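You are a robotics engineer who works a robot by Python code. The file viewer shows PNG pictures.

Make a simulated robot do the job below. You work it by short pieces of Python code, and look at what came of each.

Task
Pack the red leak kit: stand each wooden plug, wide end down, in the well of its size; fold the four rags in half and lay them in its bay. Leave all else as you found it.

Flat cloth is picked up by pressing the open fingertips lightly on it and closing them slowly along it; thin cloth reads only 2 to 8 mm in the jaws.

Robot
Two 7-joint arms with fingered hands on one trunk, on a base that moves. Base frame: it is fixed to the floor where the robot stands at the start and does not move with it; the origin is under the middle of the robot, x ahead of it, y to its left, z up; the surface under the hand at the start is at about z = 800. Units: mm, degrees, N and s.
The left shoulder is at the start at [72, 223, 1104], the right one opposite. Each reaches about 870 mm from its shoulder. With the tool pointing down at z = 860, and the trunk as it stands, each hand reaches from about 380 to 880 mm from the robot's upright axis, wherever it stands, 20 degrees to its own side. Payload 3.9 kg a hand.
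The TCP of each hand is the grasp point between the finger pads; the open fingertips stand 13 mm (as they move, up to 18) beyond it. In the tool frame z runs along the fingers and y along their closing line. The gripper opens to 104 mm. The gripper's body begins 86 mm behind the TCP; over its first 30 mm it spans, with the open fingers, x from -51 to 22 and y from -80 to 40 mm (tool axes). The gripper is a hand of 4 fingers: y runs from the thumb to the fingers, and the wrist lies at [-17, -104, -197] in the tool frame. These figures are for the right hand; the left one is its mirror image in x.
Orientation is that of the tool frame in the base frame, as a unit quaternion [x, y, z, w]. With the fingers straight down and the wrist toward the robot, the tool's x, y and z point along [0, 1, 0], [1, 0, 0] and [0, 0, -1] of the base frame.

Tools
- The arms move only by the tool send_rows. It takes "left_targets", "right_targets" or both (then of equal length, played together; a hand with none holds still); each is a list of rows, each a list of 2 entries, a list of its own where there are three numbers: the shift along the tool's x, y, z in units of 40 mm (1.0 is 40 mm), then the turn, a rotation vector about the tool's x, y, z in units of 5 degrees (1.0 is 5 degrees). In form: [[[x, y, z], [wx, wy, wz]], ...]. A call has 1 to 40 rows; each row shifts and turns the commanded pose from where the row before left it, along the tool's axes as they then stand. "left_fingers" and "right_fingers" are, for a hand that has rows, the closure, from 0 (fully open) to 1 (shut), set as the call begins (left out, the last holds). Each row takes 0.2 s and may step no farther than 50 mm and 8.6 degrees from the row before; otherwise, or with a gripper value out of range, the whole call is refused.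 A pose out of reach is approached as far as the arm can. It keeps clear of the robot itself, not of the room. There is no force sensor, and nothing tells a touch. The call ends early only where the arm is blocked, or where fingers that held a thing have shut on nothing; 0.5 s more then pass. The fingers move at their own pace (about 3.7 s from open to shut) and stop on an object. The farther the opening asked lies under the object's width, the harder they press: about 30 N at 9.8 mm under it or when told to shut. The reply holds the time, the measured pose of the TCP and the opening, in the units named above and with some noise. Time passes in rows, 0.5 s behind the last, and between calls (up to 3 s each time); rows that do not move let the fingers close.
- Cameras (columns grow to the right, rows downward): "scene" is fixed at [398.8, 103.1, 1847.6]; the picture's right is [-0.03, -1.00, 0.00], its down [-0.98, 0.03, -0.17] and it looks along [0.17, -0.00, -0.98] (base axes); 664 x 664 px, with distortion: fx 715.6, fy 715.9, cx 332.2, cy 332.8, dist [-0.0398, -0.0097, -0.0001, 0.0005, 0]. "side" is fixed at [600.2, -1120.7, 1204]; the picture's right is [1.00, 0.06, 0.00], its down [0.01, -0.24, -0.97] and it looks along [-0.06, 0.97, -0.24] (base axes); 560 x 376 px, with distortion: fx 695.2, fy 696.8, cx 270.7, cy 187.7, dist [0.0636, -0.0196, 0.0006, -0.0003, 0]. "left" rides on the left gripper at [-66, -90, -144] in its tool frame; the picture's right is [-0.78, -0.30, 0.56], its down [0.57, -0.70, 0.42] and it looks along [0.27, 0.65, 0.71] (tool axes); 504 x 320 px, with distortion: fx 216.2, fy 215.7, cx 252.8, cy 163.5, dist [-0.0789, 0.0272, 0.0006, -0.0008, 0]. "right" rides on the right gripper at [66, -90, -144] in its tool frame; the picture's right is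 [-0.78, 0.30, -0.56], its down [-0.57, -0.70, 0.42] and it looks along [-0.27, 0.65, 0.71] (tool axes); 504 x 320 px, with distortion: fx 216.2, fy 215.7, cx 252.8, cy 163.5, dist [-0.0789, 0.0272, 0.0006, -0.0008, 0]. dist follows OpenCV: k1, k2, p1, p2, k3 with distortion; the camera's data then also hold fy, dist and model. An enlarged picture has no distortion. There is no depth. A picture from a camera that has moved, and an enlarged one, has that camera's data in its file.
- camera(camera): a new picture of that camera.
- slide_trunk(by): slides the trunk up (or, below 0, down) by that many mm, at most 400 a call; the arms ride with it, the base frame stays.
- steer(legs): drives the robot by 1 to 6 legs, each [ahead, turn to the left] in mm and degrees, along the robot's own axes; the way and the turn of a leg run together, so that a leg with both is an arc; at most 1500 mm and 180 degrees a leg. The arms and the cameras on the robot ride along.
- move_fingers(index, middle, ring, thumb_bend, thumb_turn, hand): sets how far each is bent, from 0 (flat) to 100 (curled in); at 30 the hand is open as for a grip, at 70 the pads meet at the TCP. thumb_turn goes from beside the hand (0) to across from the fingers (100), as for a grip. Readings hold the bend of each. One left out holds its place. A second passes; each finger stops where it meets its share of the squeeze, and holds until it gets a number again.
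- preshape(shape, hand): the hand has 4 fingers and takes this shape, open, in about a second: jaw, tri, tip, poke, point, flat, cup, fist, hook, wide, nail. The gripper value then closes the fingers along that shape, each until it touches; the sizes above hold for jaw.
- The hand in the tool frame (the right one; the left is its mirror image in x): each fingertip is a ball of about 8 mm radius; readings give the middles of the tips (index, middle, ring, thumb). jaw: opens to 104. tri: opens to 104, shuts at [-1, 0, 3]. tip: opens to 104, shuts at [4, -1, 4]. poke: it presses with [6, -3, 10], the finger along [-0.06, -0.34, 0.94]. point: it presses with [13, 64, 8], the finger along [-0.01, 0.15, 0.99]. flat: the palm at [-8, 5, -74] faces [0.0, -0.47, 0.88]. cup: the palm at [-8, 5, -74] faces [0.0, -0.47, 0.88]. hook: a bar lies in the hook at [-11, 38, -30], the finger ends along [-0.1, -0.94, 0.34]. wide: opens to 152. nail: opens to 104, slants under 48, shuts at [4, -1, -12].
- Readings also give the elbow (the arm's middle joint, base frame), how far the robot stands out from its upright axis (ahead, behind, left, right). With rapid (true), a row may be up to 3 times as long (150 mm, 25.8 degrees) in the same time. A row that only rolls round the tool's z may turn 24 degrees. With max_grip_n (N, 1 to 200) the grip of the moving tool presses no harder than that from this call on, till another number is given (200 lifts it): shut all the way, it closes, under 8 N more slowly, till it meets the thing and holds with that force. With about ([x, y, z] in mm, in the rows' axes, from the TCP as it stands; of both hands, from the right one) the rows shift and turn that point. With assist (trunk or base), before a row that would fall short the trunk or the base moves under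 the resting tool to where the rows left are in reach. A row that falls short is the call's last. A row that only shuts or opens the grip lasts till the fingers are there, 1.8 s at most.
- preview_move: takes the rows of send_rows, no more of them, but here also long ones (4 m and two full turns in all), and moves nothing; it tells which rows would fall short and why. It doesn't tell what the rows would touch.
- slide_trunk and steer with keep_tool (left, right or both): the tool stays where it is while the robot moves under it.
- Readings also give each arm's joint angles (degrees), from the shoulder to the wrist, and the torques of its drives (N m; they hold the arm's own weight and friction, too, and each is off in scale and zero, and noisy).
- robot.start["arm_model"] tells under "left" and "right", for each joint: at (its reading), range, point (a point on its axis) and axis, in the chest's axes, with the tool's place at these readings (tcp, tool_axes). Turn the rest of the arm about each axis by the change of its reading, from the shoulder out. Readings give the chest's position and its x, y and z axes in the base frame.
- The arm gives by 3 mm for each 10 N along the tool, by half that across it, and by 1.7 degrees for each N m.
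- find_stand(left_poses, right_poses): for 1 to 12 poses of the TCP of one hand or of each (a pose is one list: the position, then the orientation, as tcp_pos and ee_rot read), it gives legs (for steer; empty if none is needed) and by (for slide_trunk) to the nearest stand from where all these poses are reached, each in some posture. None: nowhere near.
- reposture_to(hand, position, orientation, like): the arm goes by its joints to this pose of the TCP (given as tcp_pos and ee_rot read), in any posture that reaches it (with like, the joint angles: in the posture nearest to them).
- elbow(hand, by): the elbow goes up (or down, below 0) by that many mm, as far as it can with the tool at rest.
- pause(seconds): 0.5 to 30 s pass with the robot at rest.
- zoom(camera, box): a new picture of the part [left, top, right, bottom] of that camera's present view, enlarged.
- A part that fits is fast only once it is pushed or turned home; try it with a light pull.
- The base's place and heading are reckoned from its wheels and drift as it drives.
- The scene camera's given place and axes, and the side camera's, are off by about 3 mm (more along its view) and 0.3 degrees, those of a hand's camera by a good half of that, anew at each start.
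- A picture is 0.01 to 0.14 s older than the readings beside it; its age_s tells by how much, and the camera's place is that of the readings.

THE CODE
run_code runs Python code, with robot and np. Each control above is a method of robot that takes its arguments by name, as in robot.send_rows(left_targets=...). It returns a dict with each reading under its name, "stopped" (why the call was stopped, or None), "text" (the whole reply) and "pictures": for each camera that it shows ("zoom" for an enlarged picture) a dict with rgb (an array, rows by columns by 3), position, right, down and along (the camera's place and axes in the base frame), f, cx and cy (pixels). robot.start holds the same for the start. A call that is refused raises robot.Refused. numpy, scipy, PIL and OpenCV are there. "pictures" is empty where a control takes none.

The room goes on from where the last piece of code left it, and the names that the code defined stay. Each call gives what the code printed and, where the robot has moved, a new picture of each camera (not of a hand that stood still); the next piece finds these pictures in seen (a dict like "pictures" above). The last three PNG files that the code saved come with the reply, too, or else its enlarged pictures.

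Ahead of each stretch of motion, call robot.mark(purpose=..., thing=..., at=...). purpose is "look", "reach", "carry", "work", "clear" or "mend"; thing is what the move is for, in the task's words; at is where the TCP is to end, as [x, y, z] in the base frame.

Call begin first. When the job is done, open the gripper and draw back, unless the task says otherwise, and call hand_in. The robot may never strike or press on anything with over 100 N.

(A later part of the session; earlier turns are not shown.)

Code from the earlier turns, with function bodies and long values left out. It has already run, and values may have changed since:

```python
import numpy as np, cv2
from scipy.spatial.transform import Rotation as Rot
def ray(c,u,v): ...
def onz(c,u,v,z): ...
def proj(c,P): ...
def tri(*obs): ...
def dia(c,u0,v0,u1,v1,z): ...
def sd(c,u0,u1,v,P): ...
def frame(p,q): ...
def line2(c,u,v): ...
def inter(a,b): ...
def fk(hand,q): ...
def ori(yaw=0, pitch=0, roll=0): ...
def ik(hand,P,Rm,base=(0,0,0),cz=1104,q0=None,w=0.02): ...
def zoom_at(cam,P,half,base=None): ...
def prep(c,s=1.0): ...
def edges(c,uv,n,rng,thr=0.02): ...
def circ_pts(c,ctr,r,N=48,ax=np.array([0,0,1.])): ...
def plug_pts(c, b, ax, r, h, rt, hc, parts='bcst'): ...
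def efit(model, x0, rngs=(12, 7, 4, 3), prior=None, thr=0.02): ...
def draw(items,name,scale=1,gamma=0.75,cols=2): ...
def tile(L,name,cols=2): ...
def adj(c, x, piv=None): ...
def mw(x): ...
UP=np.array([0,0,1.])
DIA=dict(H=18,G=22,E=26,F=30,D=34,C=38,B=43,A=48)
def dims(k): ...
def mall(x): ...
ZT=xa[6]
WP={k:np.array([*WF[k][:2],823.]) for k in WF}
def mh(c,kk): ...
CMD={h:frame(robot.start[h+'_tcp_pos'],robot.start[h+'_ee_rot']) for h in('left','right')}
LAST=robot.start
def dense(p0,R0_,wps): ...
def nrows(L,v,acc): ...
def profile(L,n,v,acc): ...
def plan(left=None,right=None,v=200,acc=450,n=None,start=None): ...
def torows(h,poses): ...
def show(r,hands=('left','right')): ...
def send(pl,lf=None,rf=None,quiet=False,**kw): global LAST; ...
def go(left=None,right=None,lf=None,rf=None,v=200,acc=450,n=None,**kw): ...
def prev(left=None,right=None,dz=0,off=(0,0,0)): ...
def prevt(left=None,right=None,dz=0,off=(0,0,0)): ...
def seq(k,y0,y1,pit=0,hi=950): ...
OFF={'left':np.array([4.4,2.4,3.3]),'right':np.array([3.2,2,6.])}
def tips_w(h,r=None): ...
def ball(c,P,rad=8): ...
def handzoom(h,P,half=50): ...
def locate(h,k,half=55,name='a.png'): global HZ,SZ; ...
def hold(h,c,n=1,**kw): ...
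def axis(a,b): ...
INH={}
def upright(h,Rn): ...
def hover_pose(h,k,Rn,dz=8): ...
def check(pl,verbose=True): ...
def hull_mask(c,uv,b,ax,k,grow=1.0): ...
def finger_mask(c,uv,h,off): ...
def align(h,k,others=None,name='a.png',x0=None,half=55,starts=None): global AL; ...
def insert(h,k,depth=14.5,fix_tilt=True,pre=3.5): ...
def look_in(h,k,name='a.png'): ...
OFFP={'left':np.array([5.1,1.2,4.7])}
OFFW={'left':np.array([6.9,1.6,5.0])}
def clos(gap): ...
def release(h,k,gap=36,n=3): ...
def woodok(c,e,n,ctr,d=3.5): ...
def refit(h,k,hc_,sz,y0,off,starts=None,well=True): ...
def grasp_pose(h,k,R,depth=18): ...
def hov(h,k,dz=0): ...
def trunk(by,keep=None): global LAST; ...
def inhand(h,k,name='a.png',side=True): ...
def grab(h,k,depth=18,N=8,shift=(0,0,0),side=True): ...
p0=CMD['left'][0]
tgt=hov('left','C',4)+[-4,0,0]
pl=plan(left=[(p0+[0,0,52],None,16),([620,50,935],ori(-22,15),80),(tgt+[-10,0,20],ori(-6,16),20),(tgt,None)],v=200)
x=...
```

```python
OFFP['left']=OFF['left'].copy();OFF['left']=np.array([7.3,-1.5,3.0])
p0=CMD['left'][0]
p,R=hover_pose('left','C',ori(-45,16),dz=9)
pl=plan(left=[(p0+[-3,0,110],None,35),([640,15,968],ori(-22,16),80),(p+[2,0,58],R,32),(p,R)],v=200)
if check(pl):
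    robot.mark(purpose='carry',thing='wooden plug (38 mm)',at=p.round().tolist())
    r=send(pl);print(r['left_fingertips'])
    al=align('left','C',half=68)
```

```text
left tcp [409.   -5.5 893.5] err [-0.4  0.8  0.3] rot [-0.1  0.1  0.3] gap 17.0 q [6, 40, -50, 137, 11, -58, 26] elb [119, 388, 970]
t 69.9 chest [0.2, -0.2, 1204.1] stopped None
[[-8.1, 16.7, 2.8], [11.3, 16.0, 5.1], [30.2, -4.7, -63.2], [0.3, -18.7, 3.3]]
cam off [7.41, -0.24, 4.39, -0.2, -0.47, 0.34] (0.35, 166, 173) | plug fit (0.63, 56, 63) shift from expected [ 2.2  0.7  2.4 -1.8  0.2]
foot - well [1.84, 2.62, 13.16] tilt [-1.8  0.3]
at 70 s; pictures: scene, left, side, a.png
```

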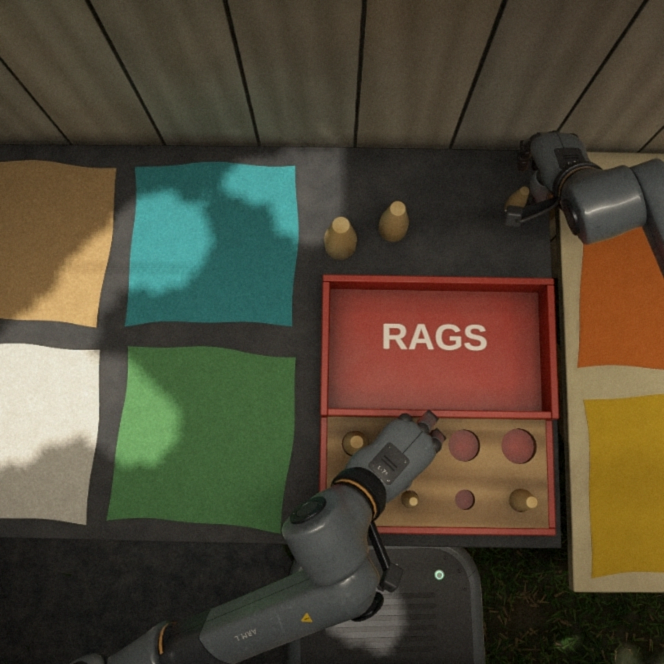

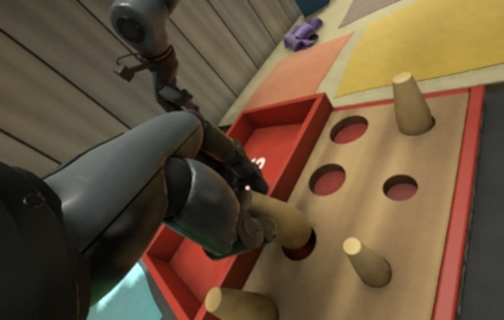

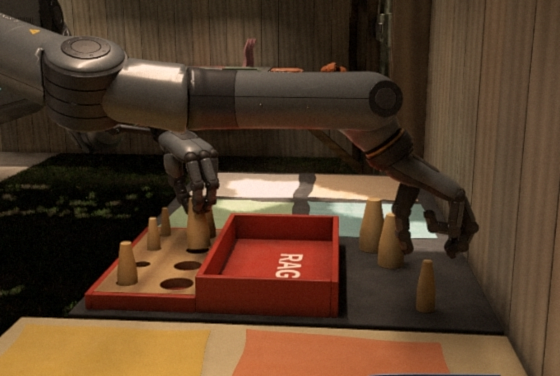

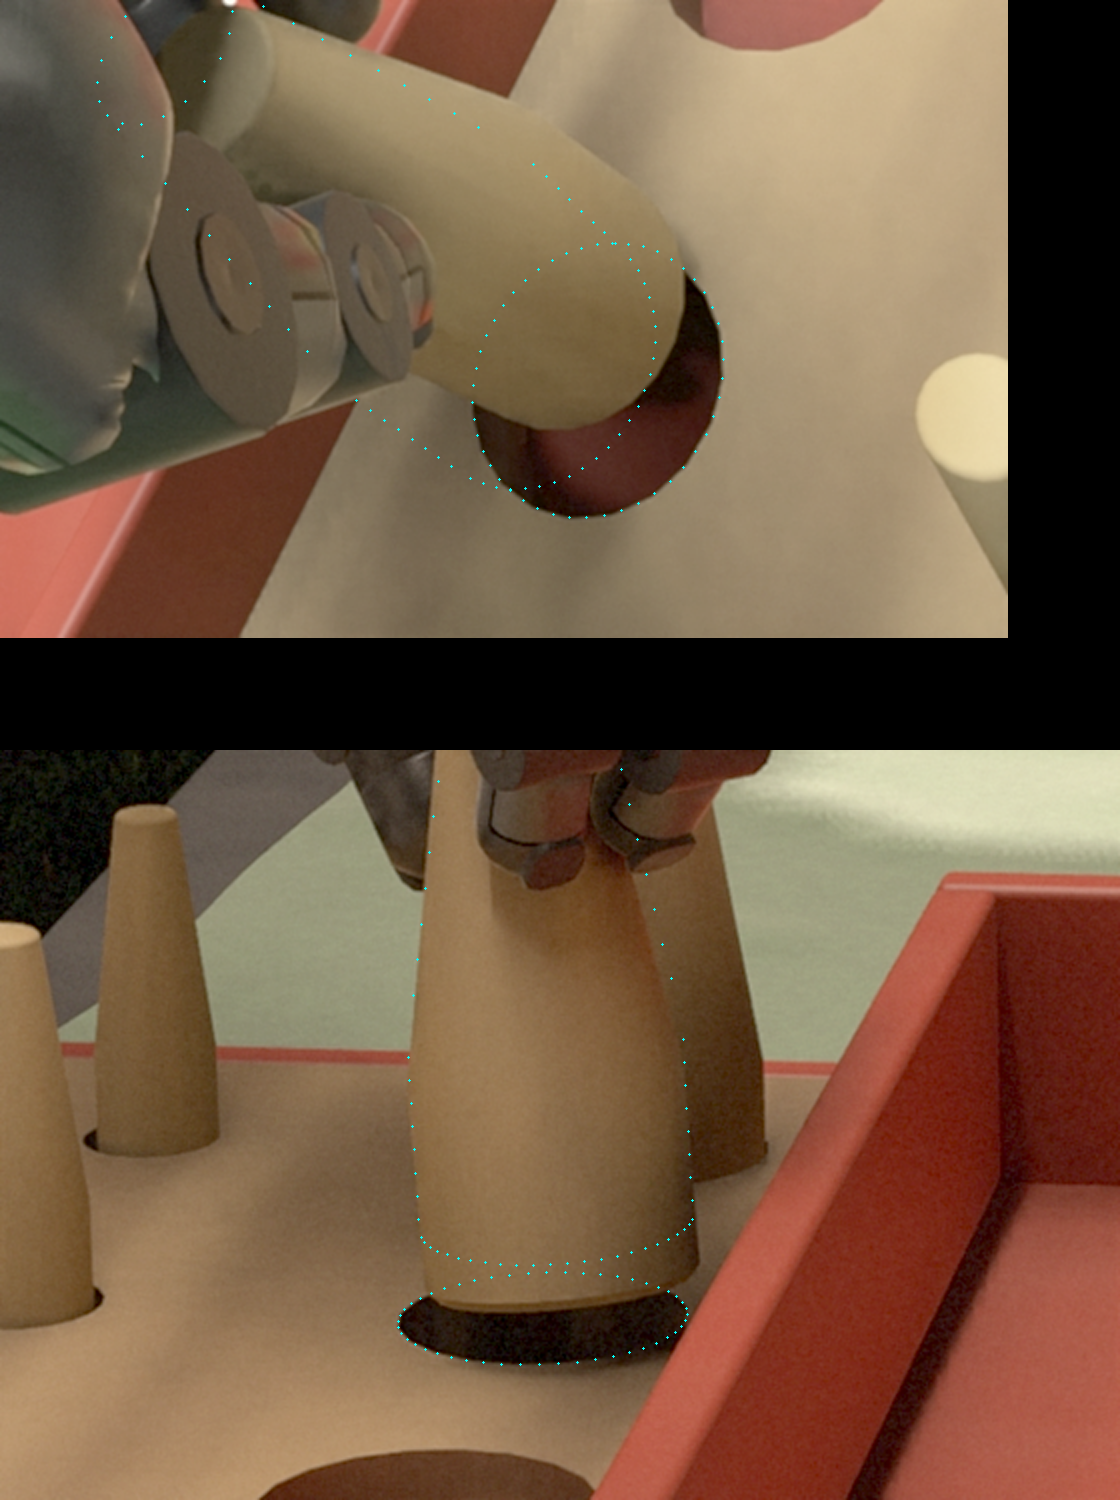

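```python
al=align('left','C',half=72,x0=np.r_[WP['C']+[4,-6,9],-3,5])
```

```text
cam off [7.42, -0.26, 4.35, -0.2, -0.48, 0.34] (0.36, 166, 173) | plug fit (0.38, 94, 102) shift from expected [ 0.4 -1.8 -1.4 -1.6  2.6]
foot - well [4.4, -7.76, 7.65] tilt [-4.6  7.6]
at 70 s; pictures: a.png
```

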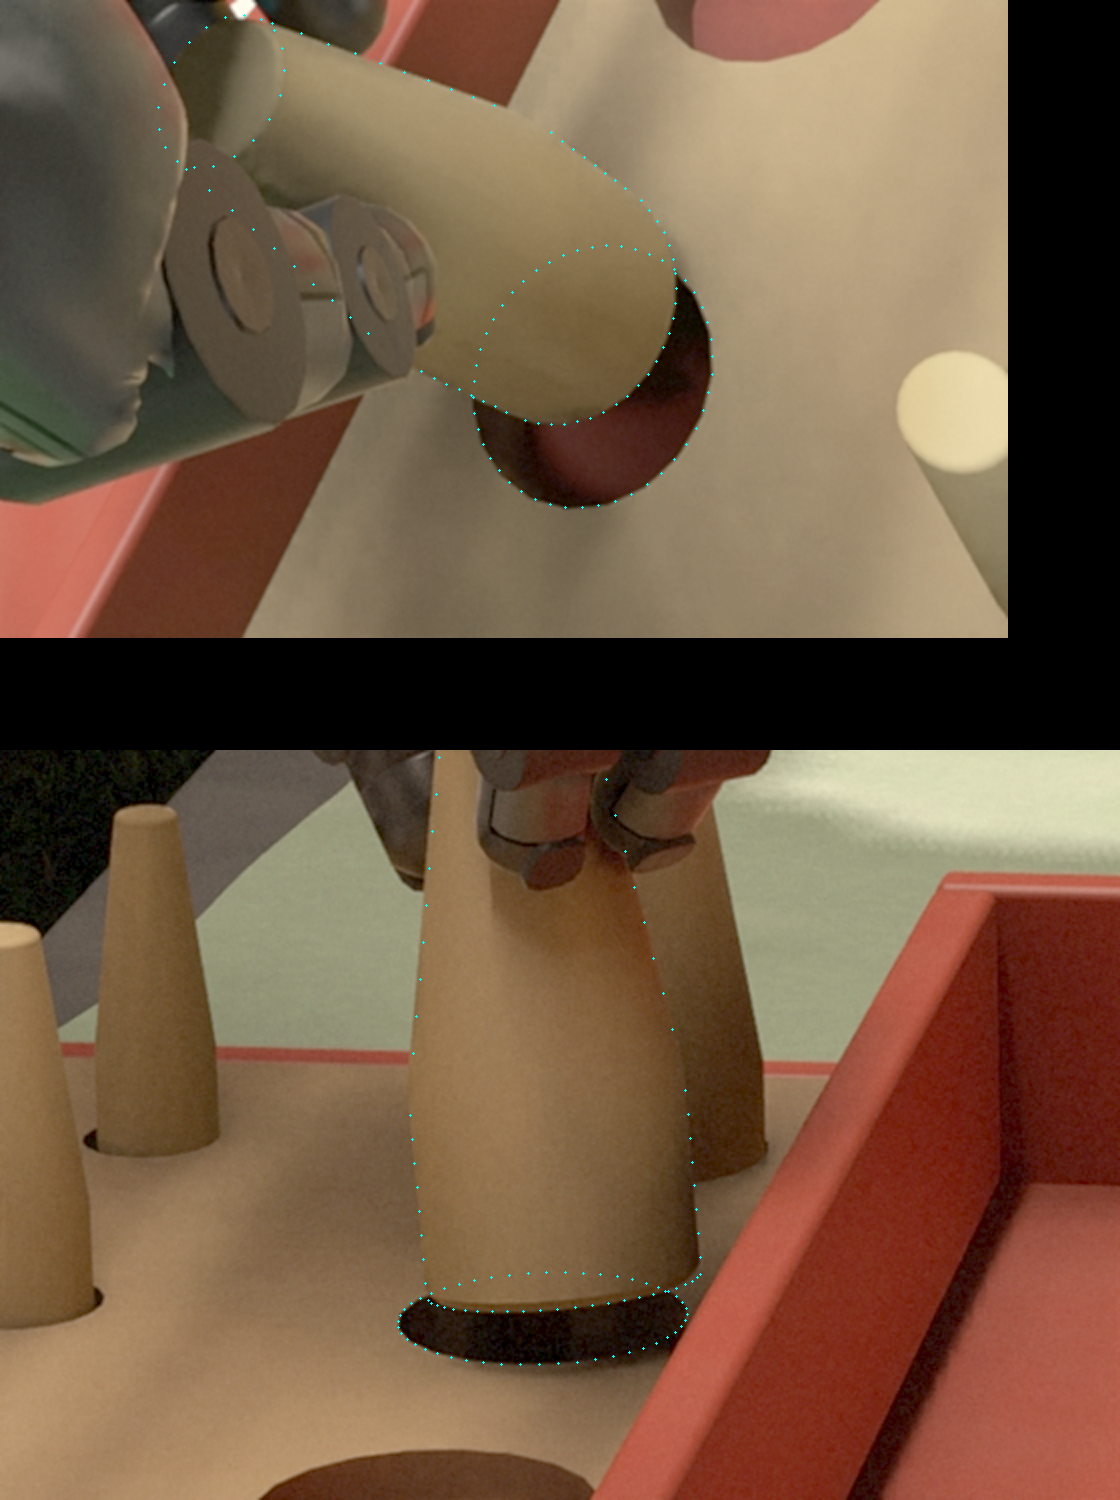

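```python
def settle(h,k,pre=4.5):
    pc,Rc=CMD[h];b=AL['b'];a=AL['ax']
    INH[h]=(AL['R'].T@(b-AL['off']-AL['p']),AL['R'].T@a);OFF[h]=AL['off'].copy()
    v=np.cross(a,UP);s=np.linalg.norm(v);dR=Rot.from_rotvec(v/max(s,1e-9)*np.arcsin(s)).as_matrix()
    arm=(AL['p']+AL['off'])-b
    p1=pc+(WP[k]+[0,0,pre]-b)+(dR@arm-arm)
    robot.mark(purpose='carry',thing='wooden plug (%d mm)'%DIA[k],at=p1.round().tolist())
    go(**{h:[(p1,dR@Rc)]},v=90,n=3)
settle('left','C');al=align('left','C',half=72)
```

```text
left tcp [410.2  -6.9 891.6] err [-0.2  0.5  0.9] rot [-0.1  0.1  0.1] gap 17.0 q [14, 37, -53, 136, 15, -70, 27] elb [161, 376, 973]
t 71.0 chest [0.5, -0.2, 1204.0] stopped None
cam off [7.1, -0.31, 4.63, -0.24, -0.56, 0.35] (0.35, 169, 171) | plug fit (0.24, 86, 95) shift from expected [ 0.3 -0.4 -0.8  0.1  0. ]
foot - well [0.13, -0.65, 4.59] tilt [0.2 0. ]
at 71 s; pictures: scene, left, side, a.png
```

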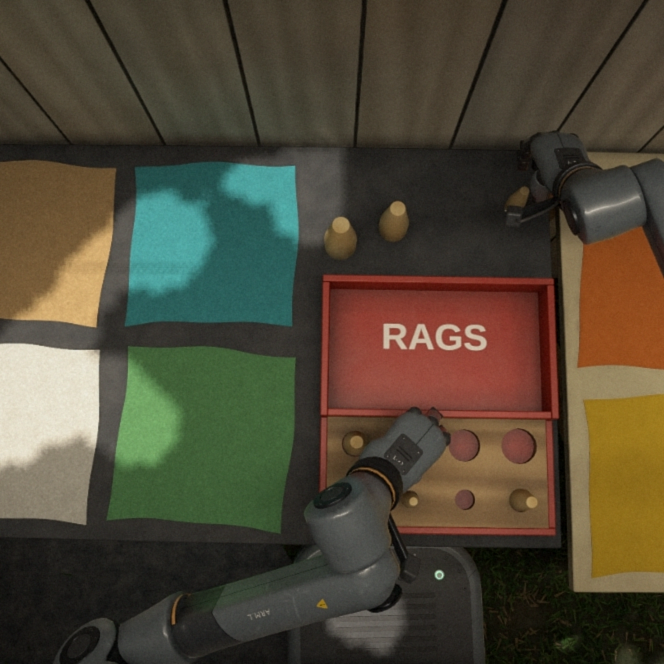

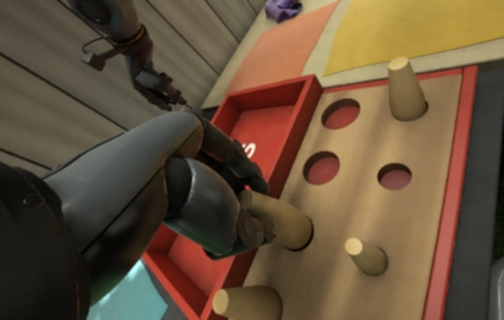

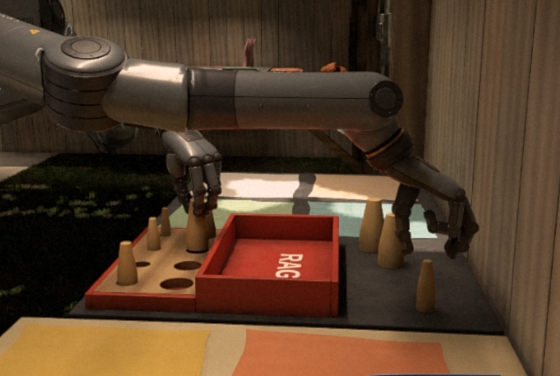

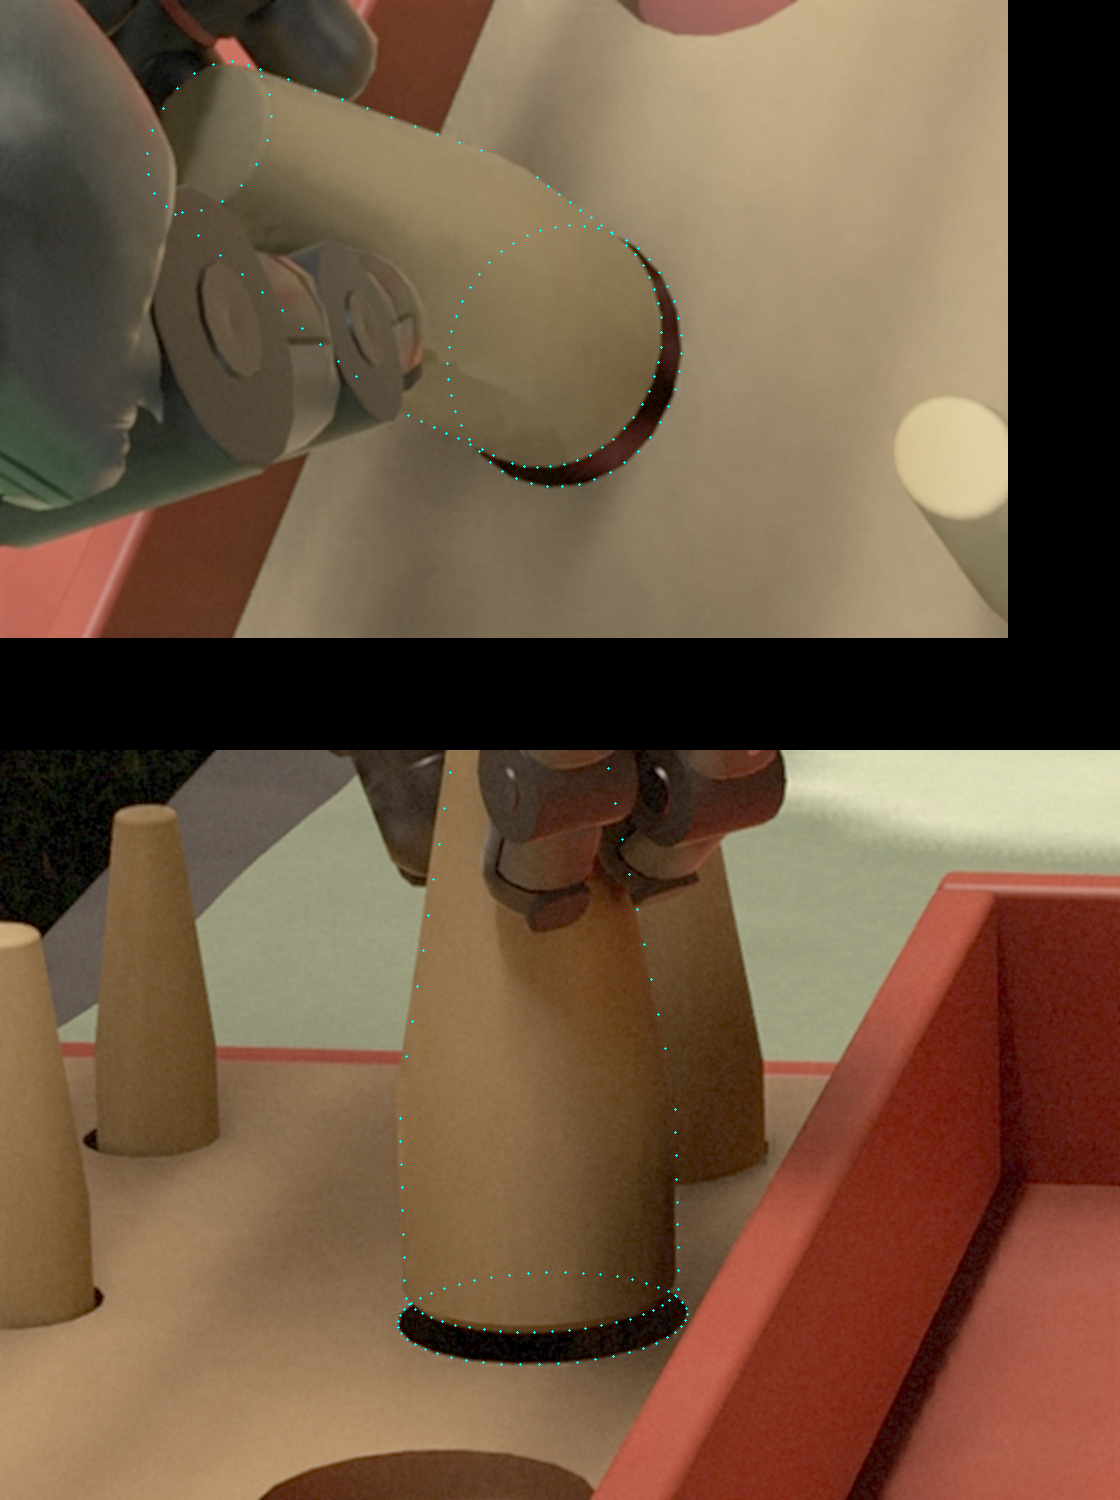

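```python
AL['b']=AL['b']+[-0.2,0,0]
insert('left','C',depth=14.5,fix_tilt=False,pre=2.8);look_in('left','C')
```

```text
left tcp [410.2  -5.9 872.2] err [-0.2  0.9  0.6] rot [-0.1  0.1  0.1] gap 16.6 q [13, 38, -54, 134, 14, -67, 27] elb [153, 377, 971]
t 72.7 chest [0.2, -0.2, 1204.0] stopped None
[[-8.1, 16.7, 2.8], [10.8, 16.6, 4.3], [29.7, -5.5, -62.9], [-0.9, -19.2, 3.5]]
at 73 s; pictures: scene, left, side, a.png
```

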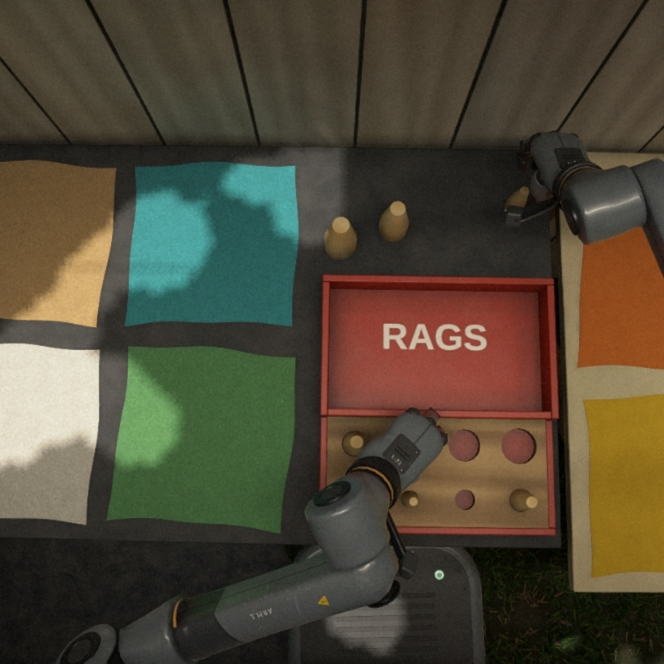

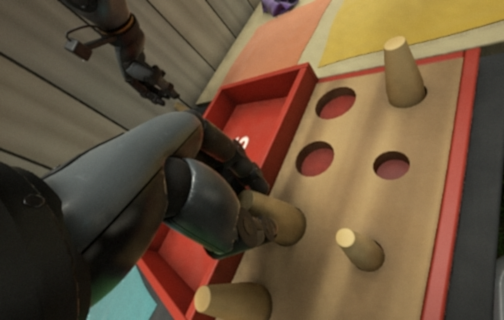

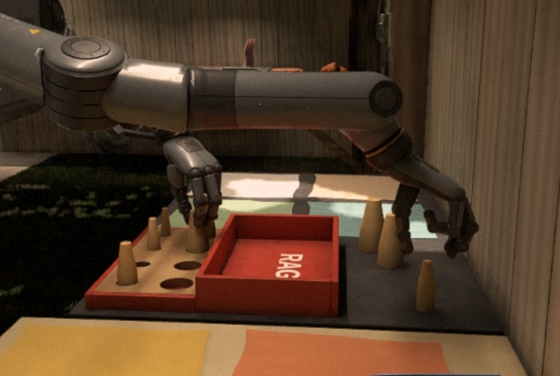

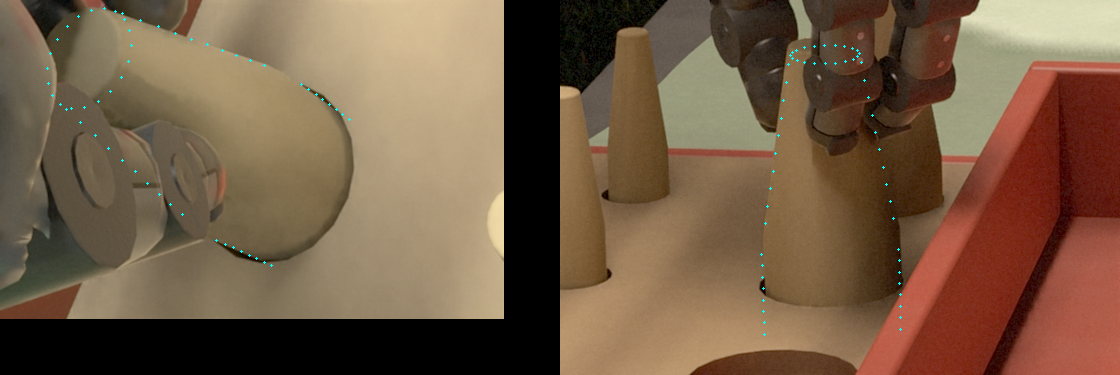

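```python
p0=CMD['left'][0];tgt=np.array([600,385,935.])
pl=plan(left=[(p0+[0,0,52],None,16),([500,120,935],ori(-35,4),80),(tgt,ori(-2.4,0))],v=200)
if check(pl):
    release('left','C',42)
    robot.mark(purpose='clear',thing='wooden plug (38 mm)',at=tgt.round().tolist())
    send(pl,lf=clos(50))
    OFF['right']=np.array([4,2,3.])
    x=locate('right','E')
    z=ZT+dims('E')[1]-18-4
    for yaw in(0,15,-15):
        print(yaw,prevt(right=[(grasp_pose('right','E',CMD['right'][1]),None),([765,-185,935],None),([480,-110,935],ori(yaw)),([340,-83,915],None),([333,-83,z+32],None),([333,-83,z+7],None),([333,-83,z+55],None),([500,-60,930],None)]))
```

```text
gap 43.0 74.4
left tcp [598.6 386.  935.7] err [-1.4  1.   0.7] rot [-0.3  0.  -0. ] gap 52.2 q [13, 56, -9, 106, 47, -69, 21] elb [156, 457, 1052]
t 77.9 chest [0.1, -0.1, 1204.0] stopped None
offset [4.  1.4 7.4] (0.53, 60, 76) plug told [ 767.4 -185.8  793.1]
0 every row is in reach
15 right hand would fall short: row 4, 7 (row 4: joint 4 at its end (1 is at the shoulder); short by 26.0 mm and 0.0 degrees; another posture of the arm 
-15 every row is in reach
at 78 s; pictures: scene, left, side, a.png
```

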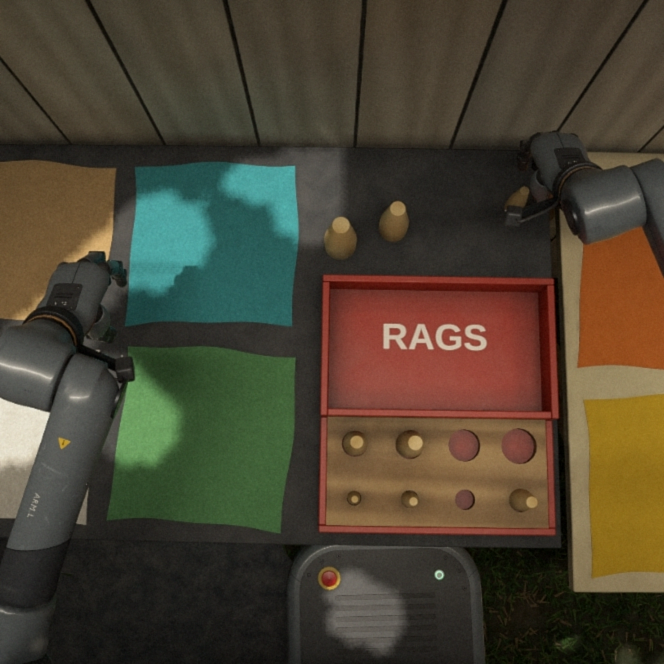

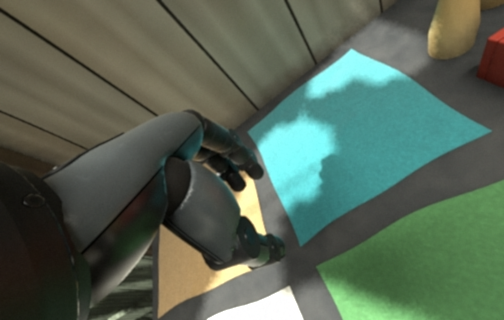

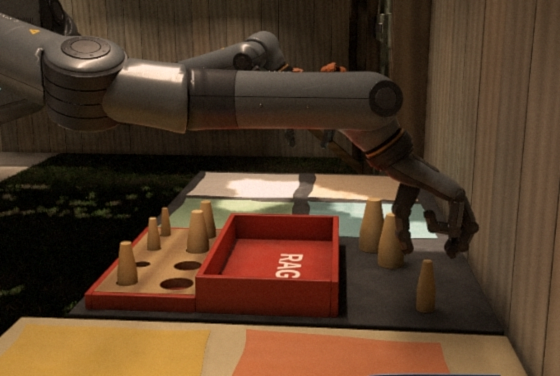

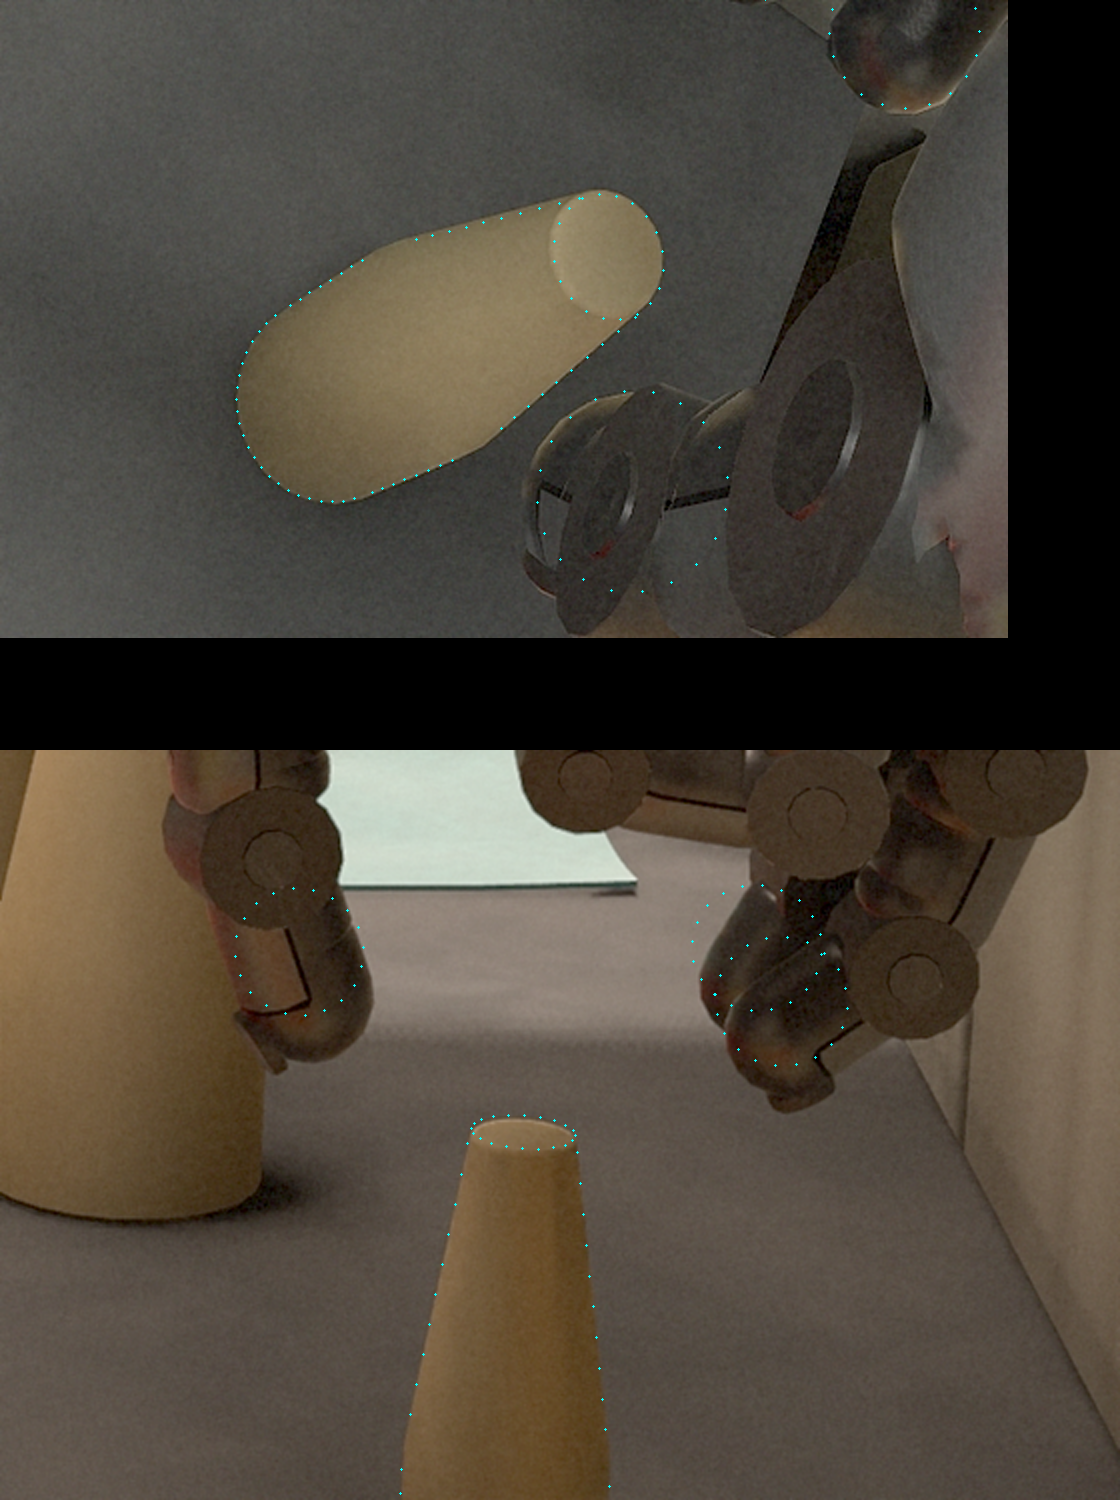

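```python
OFF['right']=x;RSH=np.array([-1.0,1.2,3.5])
grab('right','E',shift=RSH)
```

```text
right tcp [ 766.  -184.3  852. ] err [-0.4 -0.7  0.8] rot [-0.3  0.  -0.2] gap 10.6 q [61, 34, -49, 42, -127, 48, -160] elb [345, -314, 1115]
t 81.0 chest [0.2, -0.0, 1204.0] stopped None
[[8.3, 16.0, 3.9], [-10.5, 11.8, 4.0], [-30.2, -6.7, -58.0], [-1.0, -14.9, 2.6]] [65.0, 66.0, 98.0, 66.0, 100.0]
moved [-0.5 -0.1  0.9  1.7  0.6] (0.32, 109, 122)
in hand [-1.2  0.9 57.9] [0.005, 0.03, -1.0]
at 81 s; pictures: scene, right, side, a.png
```

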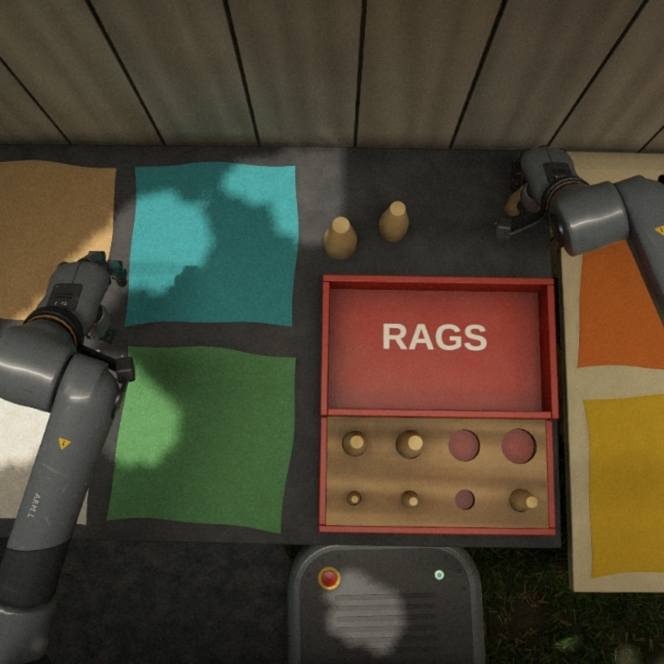

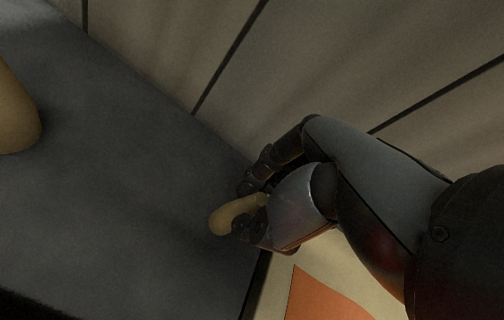

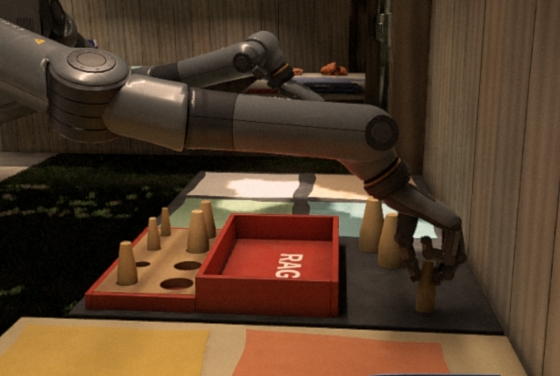

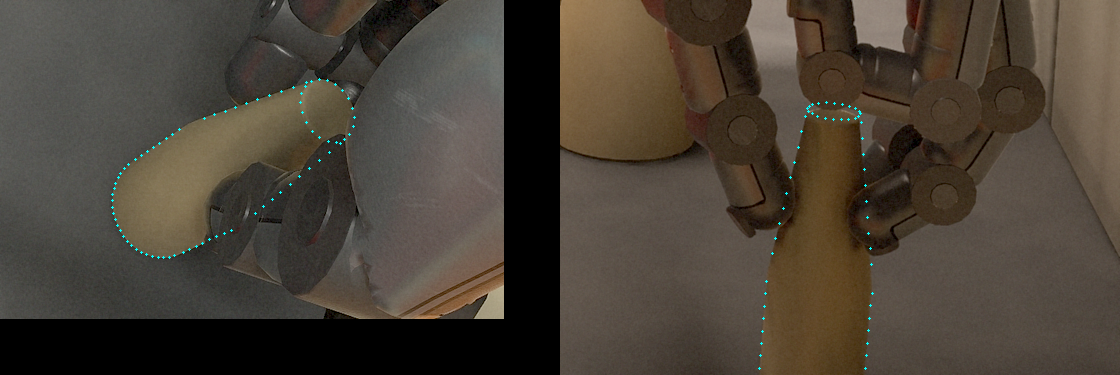

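```python
OFFP['right']=OFF['right'].copy()
p0=CMD['right'][0]
p,R=hover_pose('right','E',ori(-5),dz=10)
pl=plan(right=[(p0+[-3,0,85],None,40),([560,-125,935],ori(-3),80),(p+[45,-3,38],R,25),(p+[2,0,14],R,10),(p,R)],v=200)
if check(pl):
    robot.mark(purpose='carry',thing='wooden plug (26 mm)',at=p.round().tolist())
    r=send(pl);print(r['right_fingertips'])
    al=align('right','E',half=60)
```

```text
right tcp [331.6 -81.5 883.8] err [0.7 0.  0.3] rot [-0.1  0.  -0.1] gap 10.8 q [90, 52, -104, 143, -142, 86, -55] elb [345, -354, 1258]
t 85.3 chest [0.5, -0.7, 1203.1] stopped None
[[8.3, 16.0, 3.9], [-11.4, 12.0, 3.4], [-29.7, -3.2, -64.3], [0.1, -15.4, 3.2]]
cam off [4.38, 2.4, 3.98, -0.02, -0.33, -0.01] (0.22, 59, 60) | plug fit (0.18, 98, 104) shift from expected [-0.9  1.2  0.9 -0.4 -0.1]
foot - well [0.09, 2.12, 7.79] tilt [-0.3  0. ]
at 85 s; pictures: scene, right, side, a.png
```

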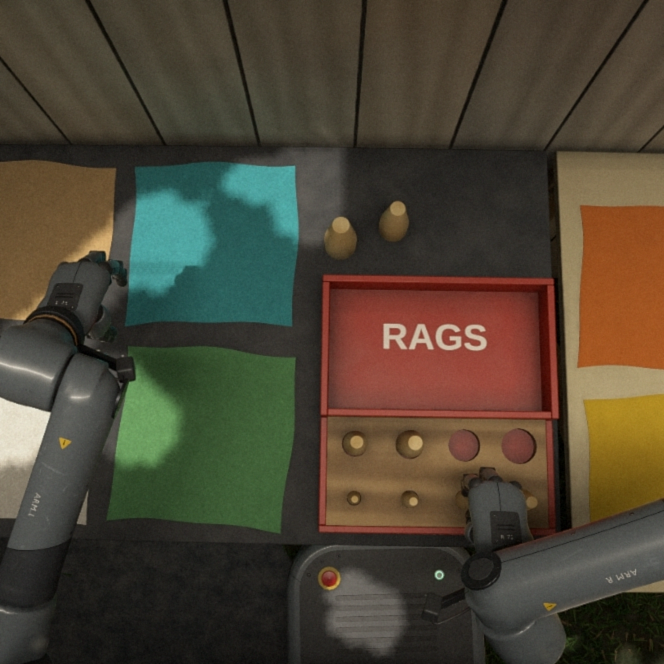

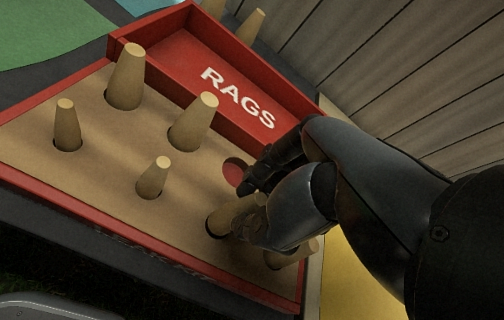

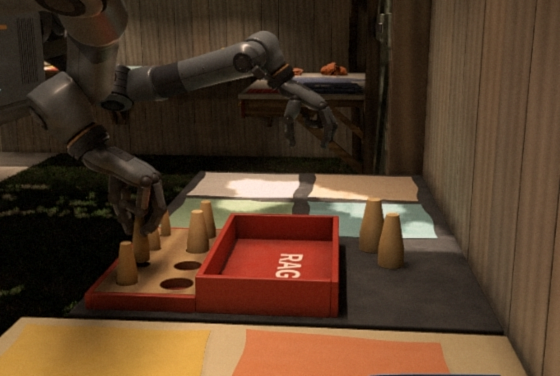

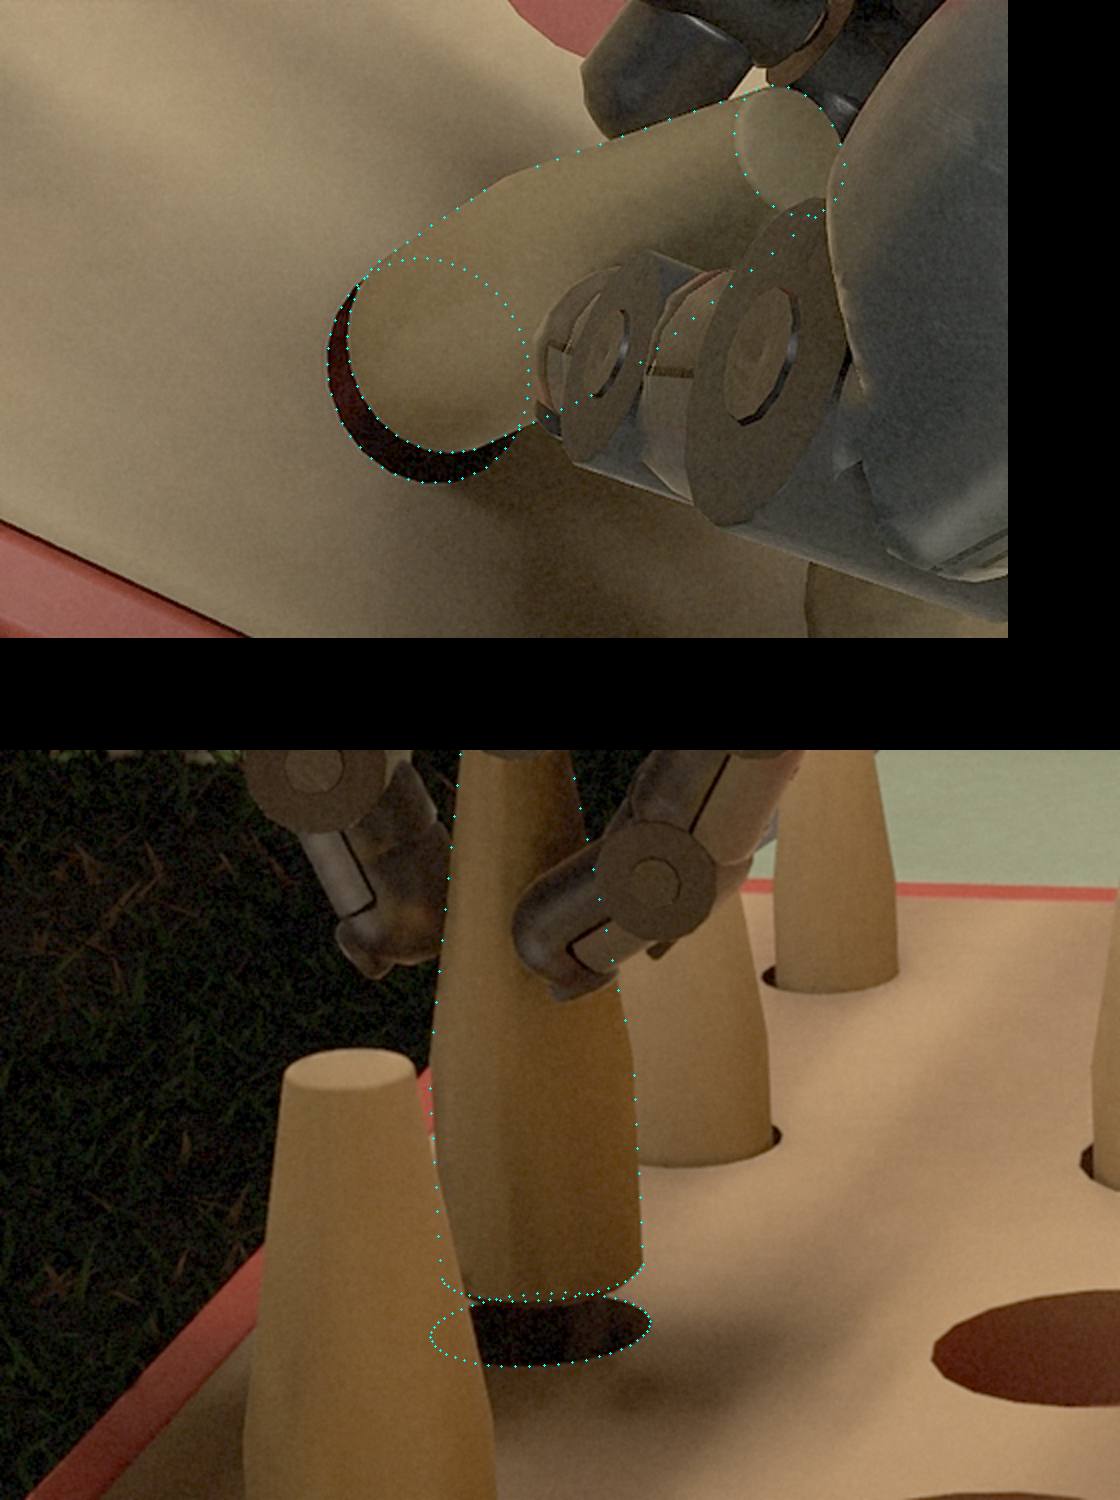

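```python
insert('right','E',depth=14.5,fix_tilt=False);look_in('right','E')
```

```text
right tcp [331.3 -82.9 861.4] err [0.5 0.7 0.2] rot [-0.2  0.1 -0. ] gap 10.8 q [87, 50, -106, 141, -146, 85, -54] elb [348, -351, 1241]
t 87.0 chest [0.2, 0.1, 1203.2] stopped None
[[8.3, 16.0, 3.9], [-11.4, 12.0, 3.4], [-29.7, -3.2, -64.3], [0.1, -15.4, 3.2]]
at 87 s; pictures: scene, right, side, a.png
```

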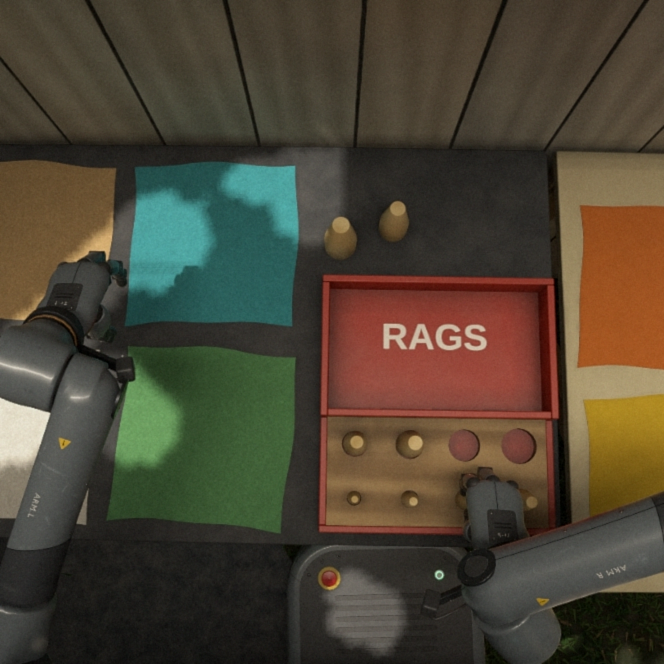

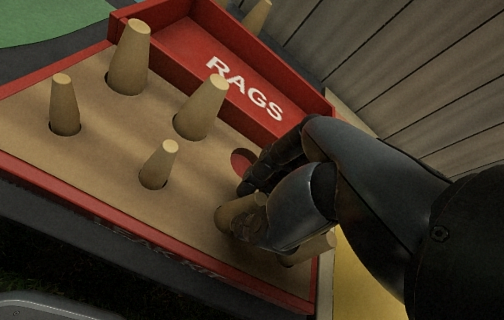

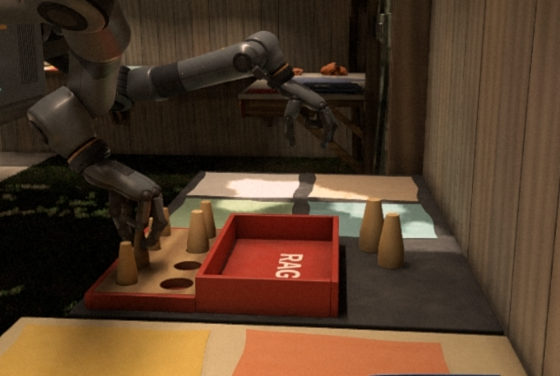

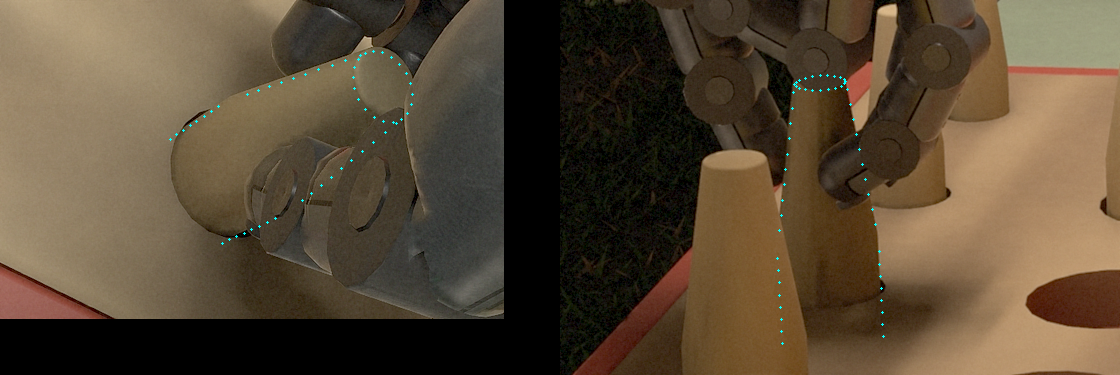

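```python
OFFW['right']=AL['off'].copy();OFF['right']=OFFP['right'].copy()
p0=CMD['right'][0];tgt=hov('right','B',1)+RSH
pl=plan(right=[(p0+[0,0,46],None,12),([440,-75,918],ori(-3),50),(tgt+[-15,-3,12],ori(0),15),(tgt,None)],v=200)
if check(pl):
    release('right','E',38)
    robot.mark(purpose='reach',thing='wooden plug (43 mm)',at=tgt.round().tolist())
    send(pl,rf=clos(46))
    x=locate('right','B',half=65)
```

```text
gap 38.5 88.5
right tcp [738.4   1.  906.6] err [-0.1 -0.4 -0.1] rot [ 0.   0.2 -0.5] gap 45.8 q [89, 22, -97, 42, -99, 46, -131] elb [381, -218, 1215]
t 91.7 chest [0.3, 0.0, 1204.3] stopped None
offset [5.1 3.3 6.8] (0.62, 61, 79) plug told [738.4  -1.8 793.8]
at 92 s; pictures: scene, right, side, a.png
```

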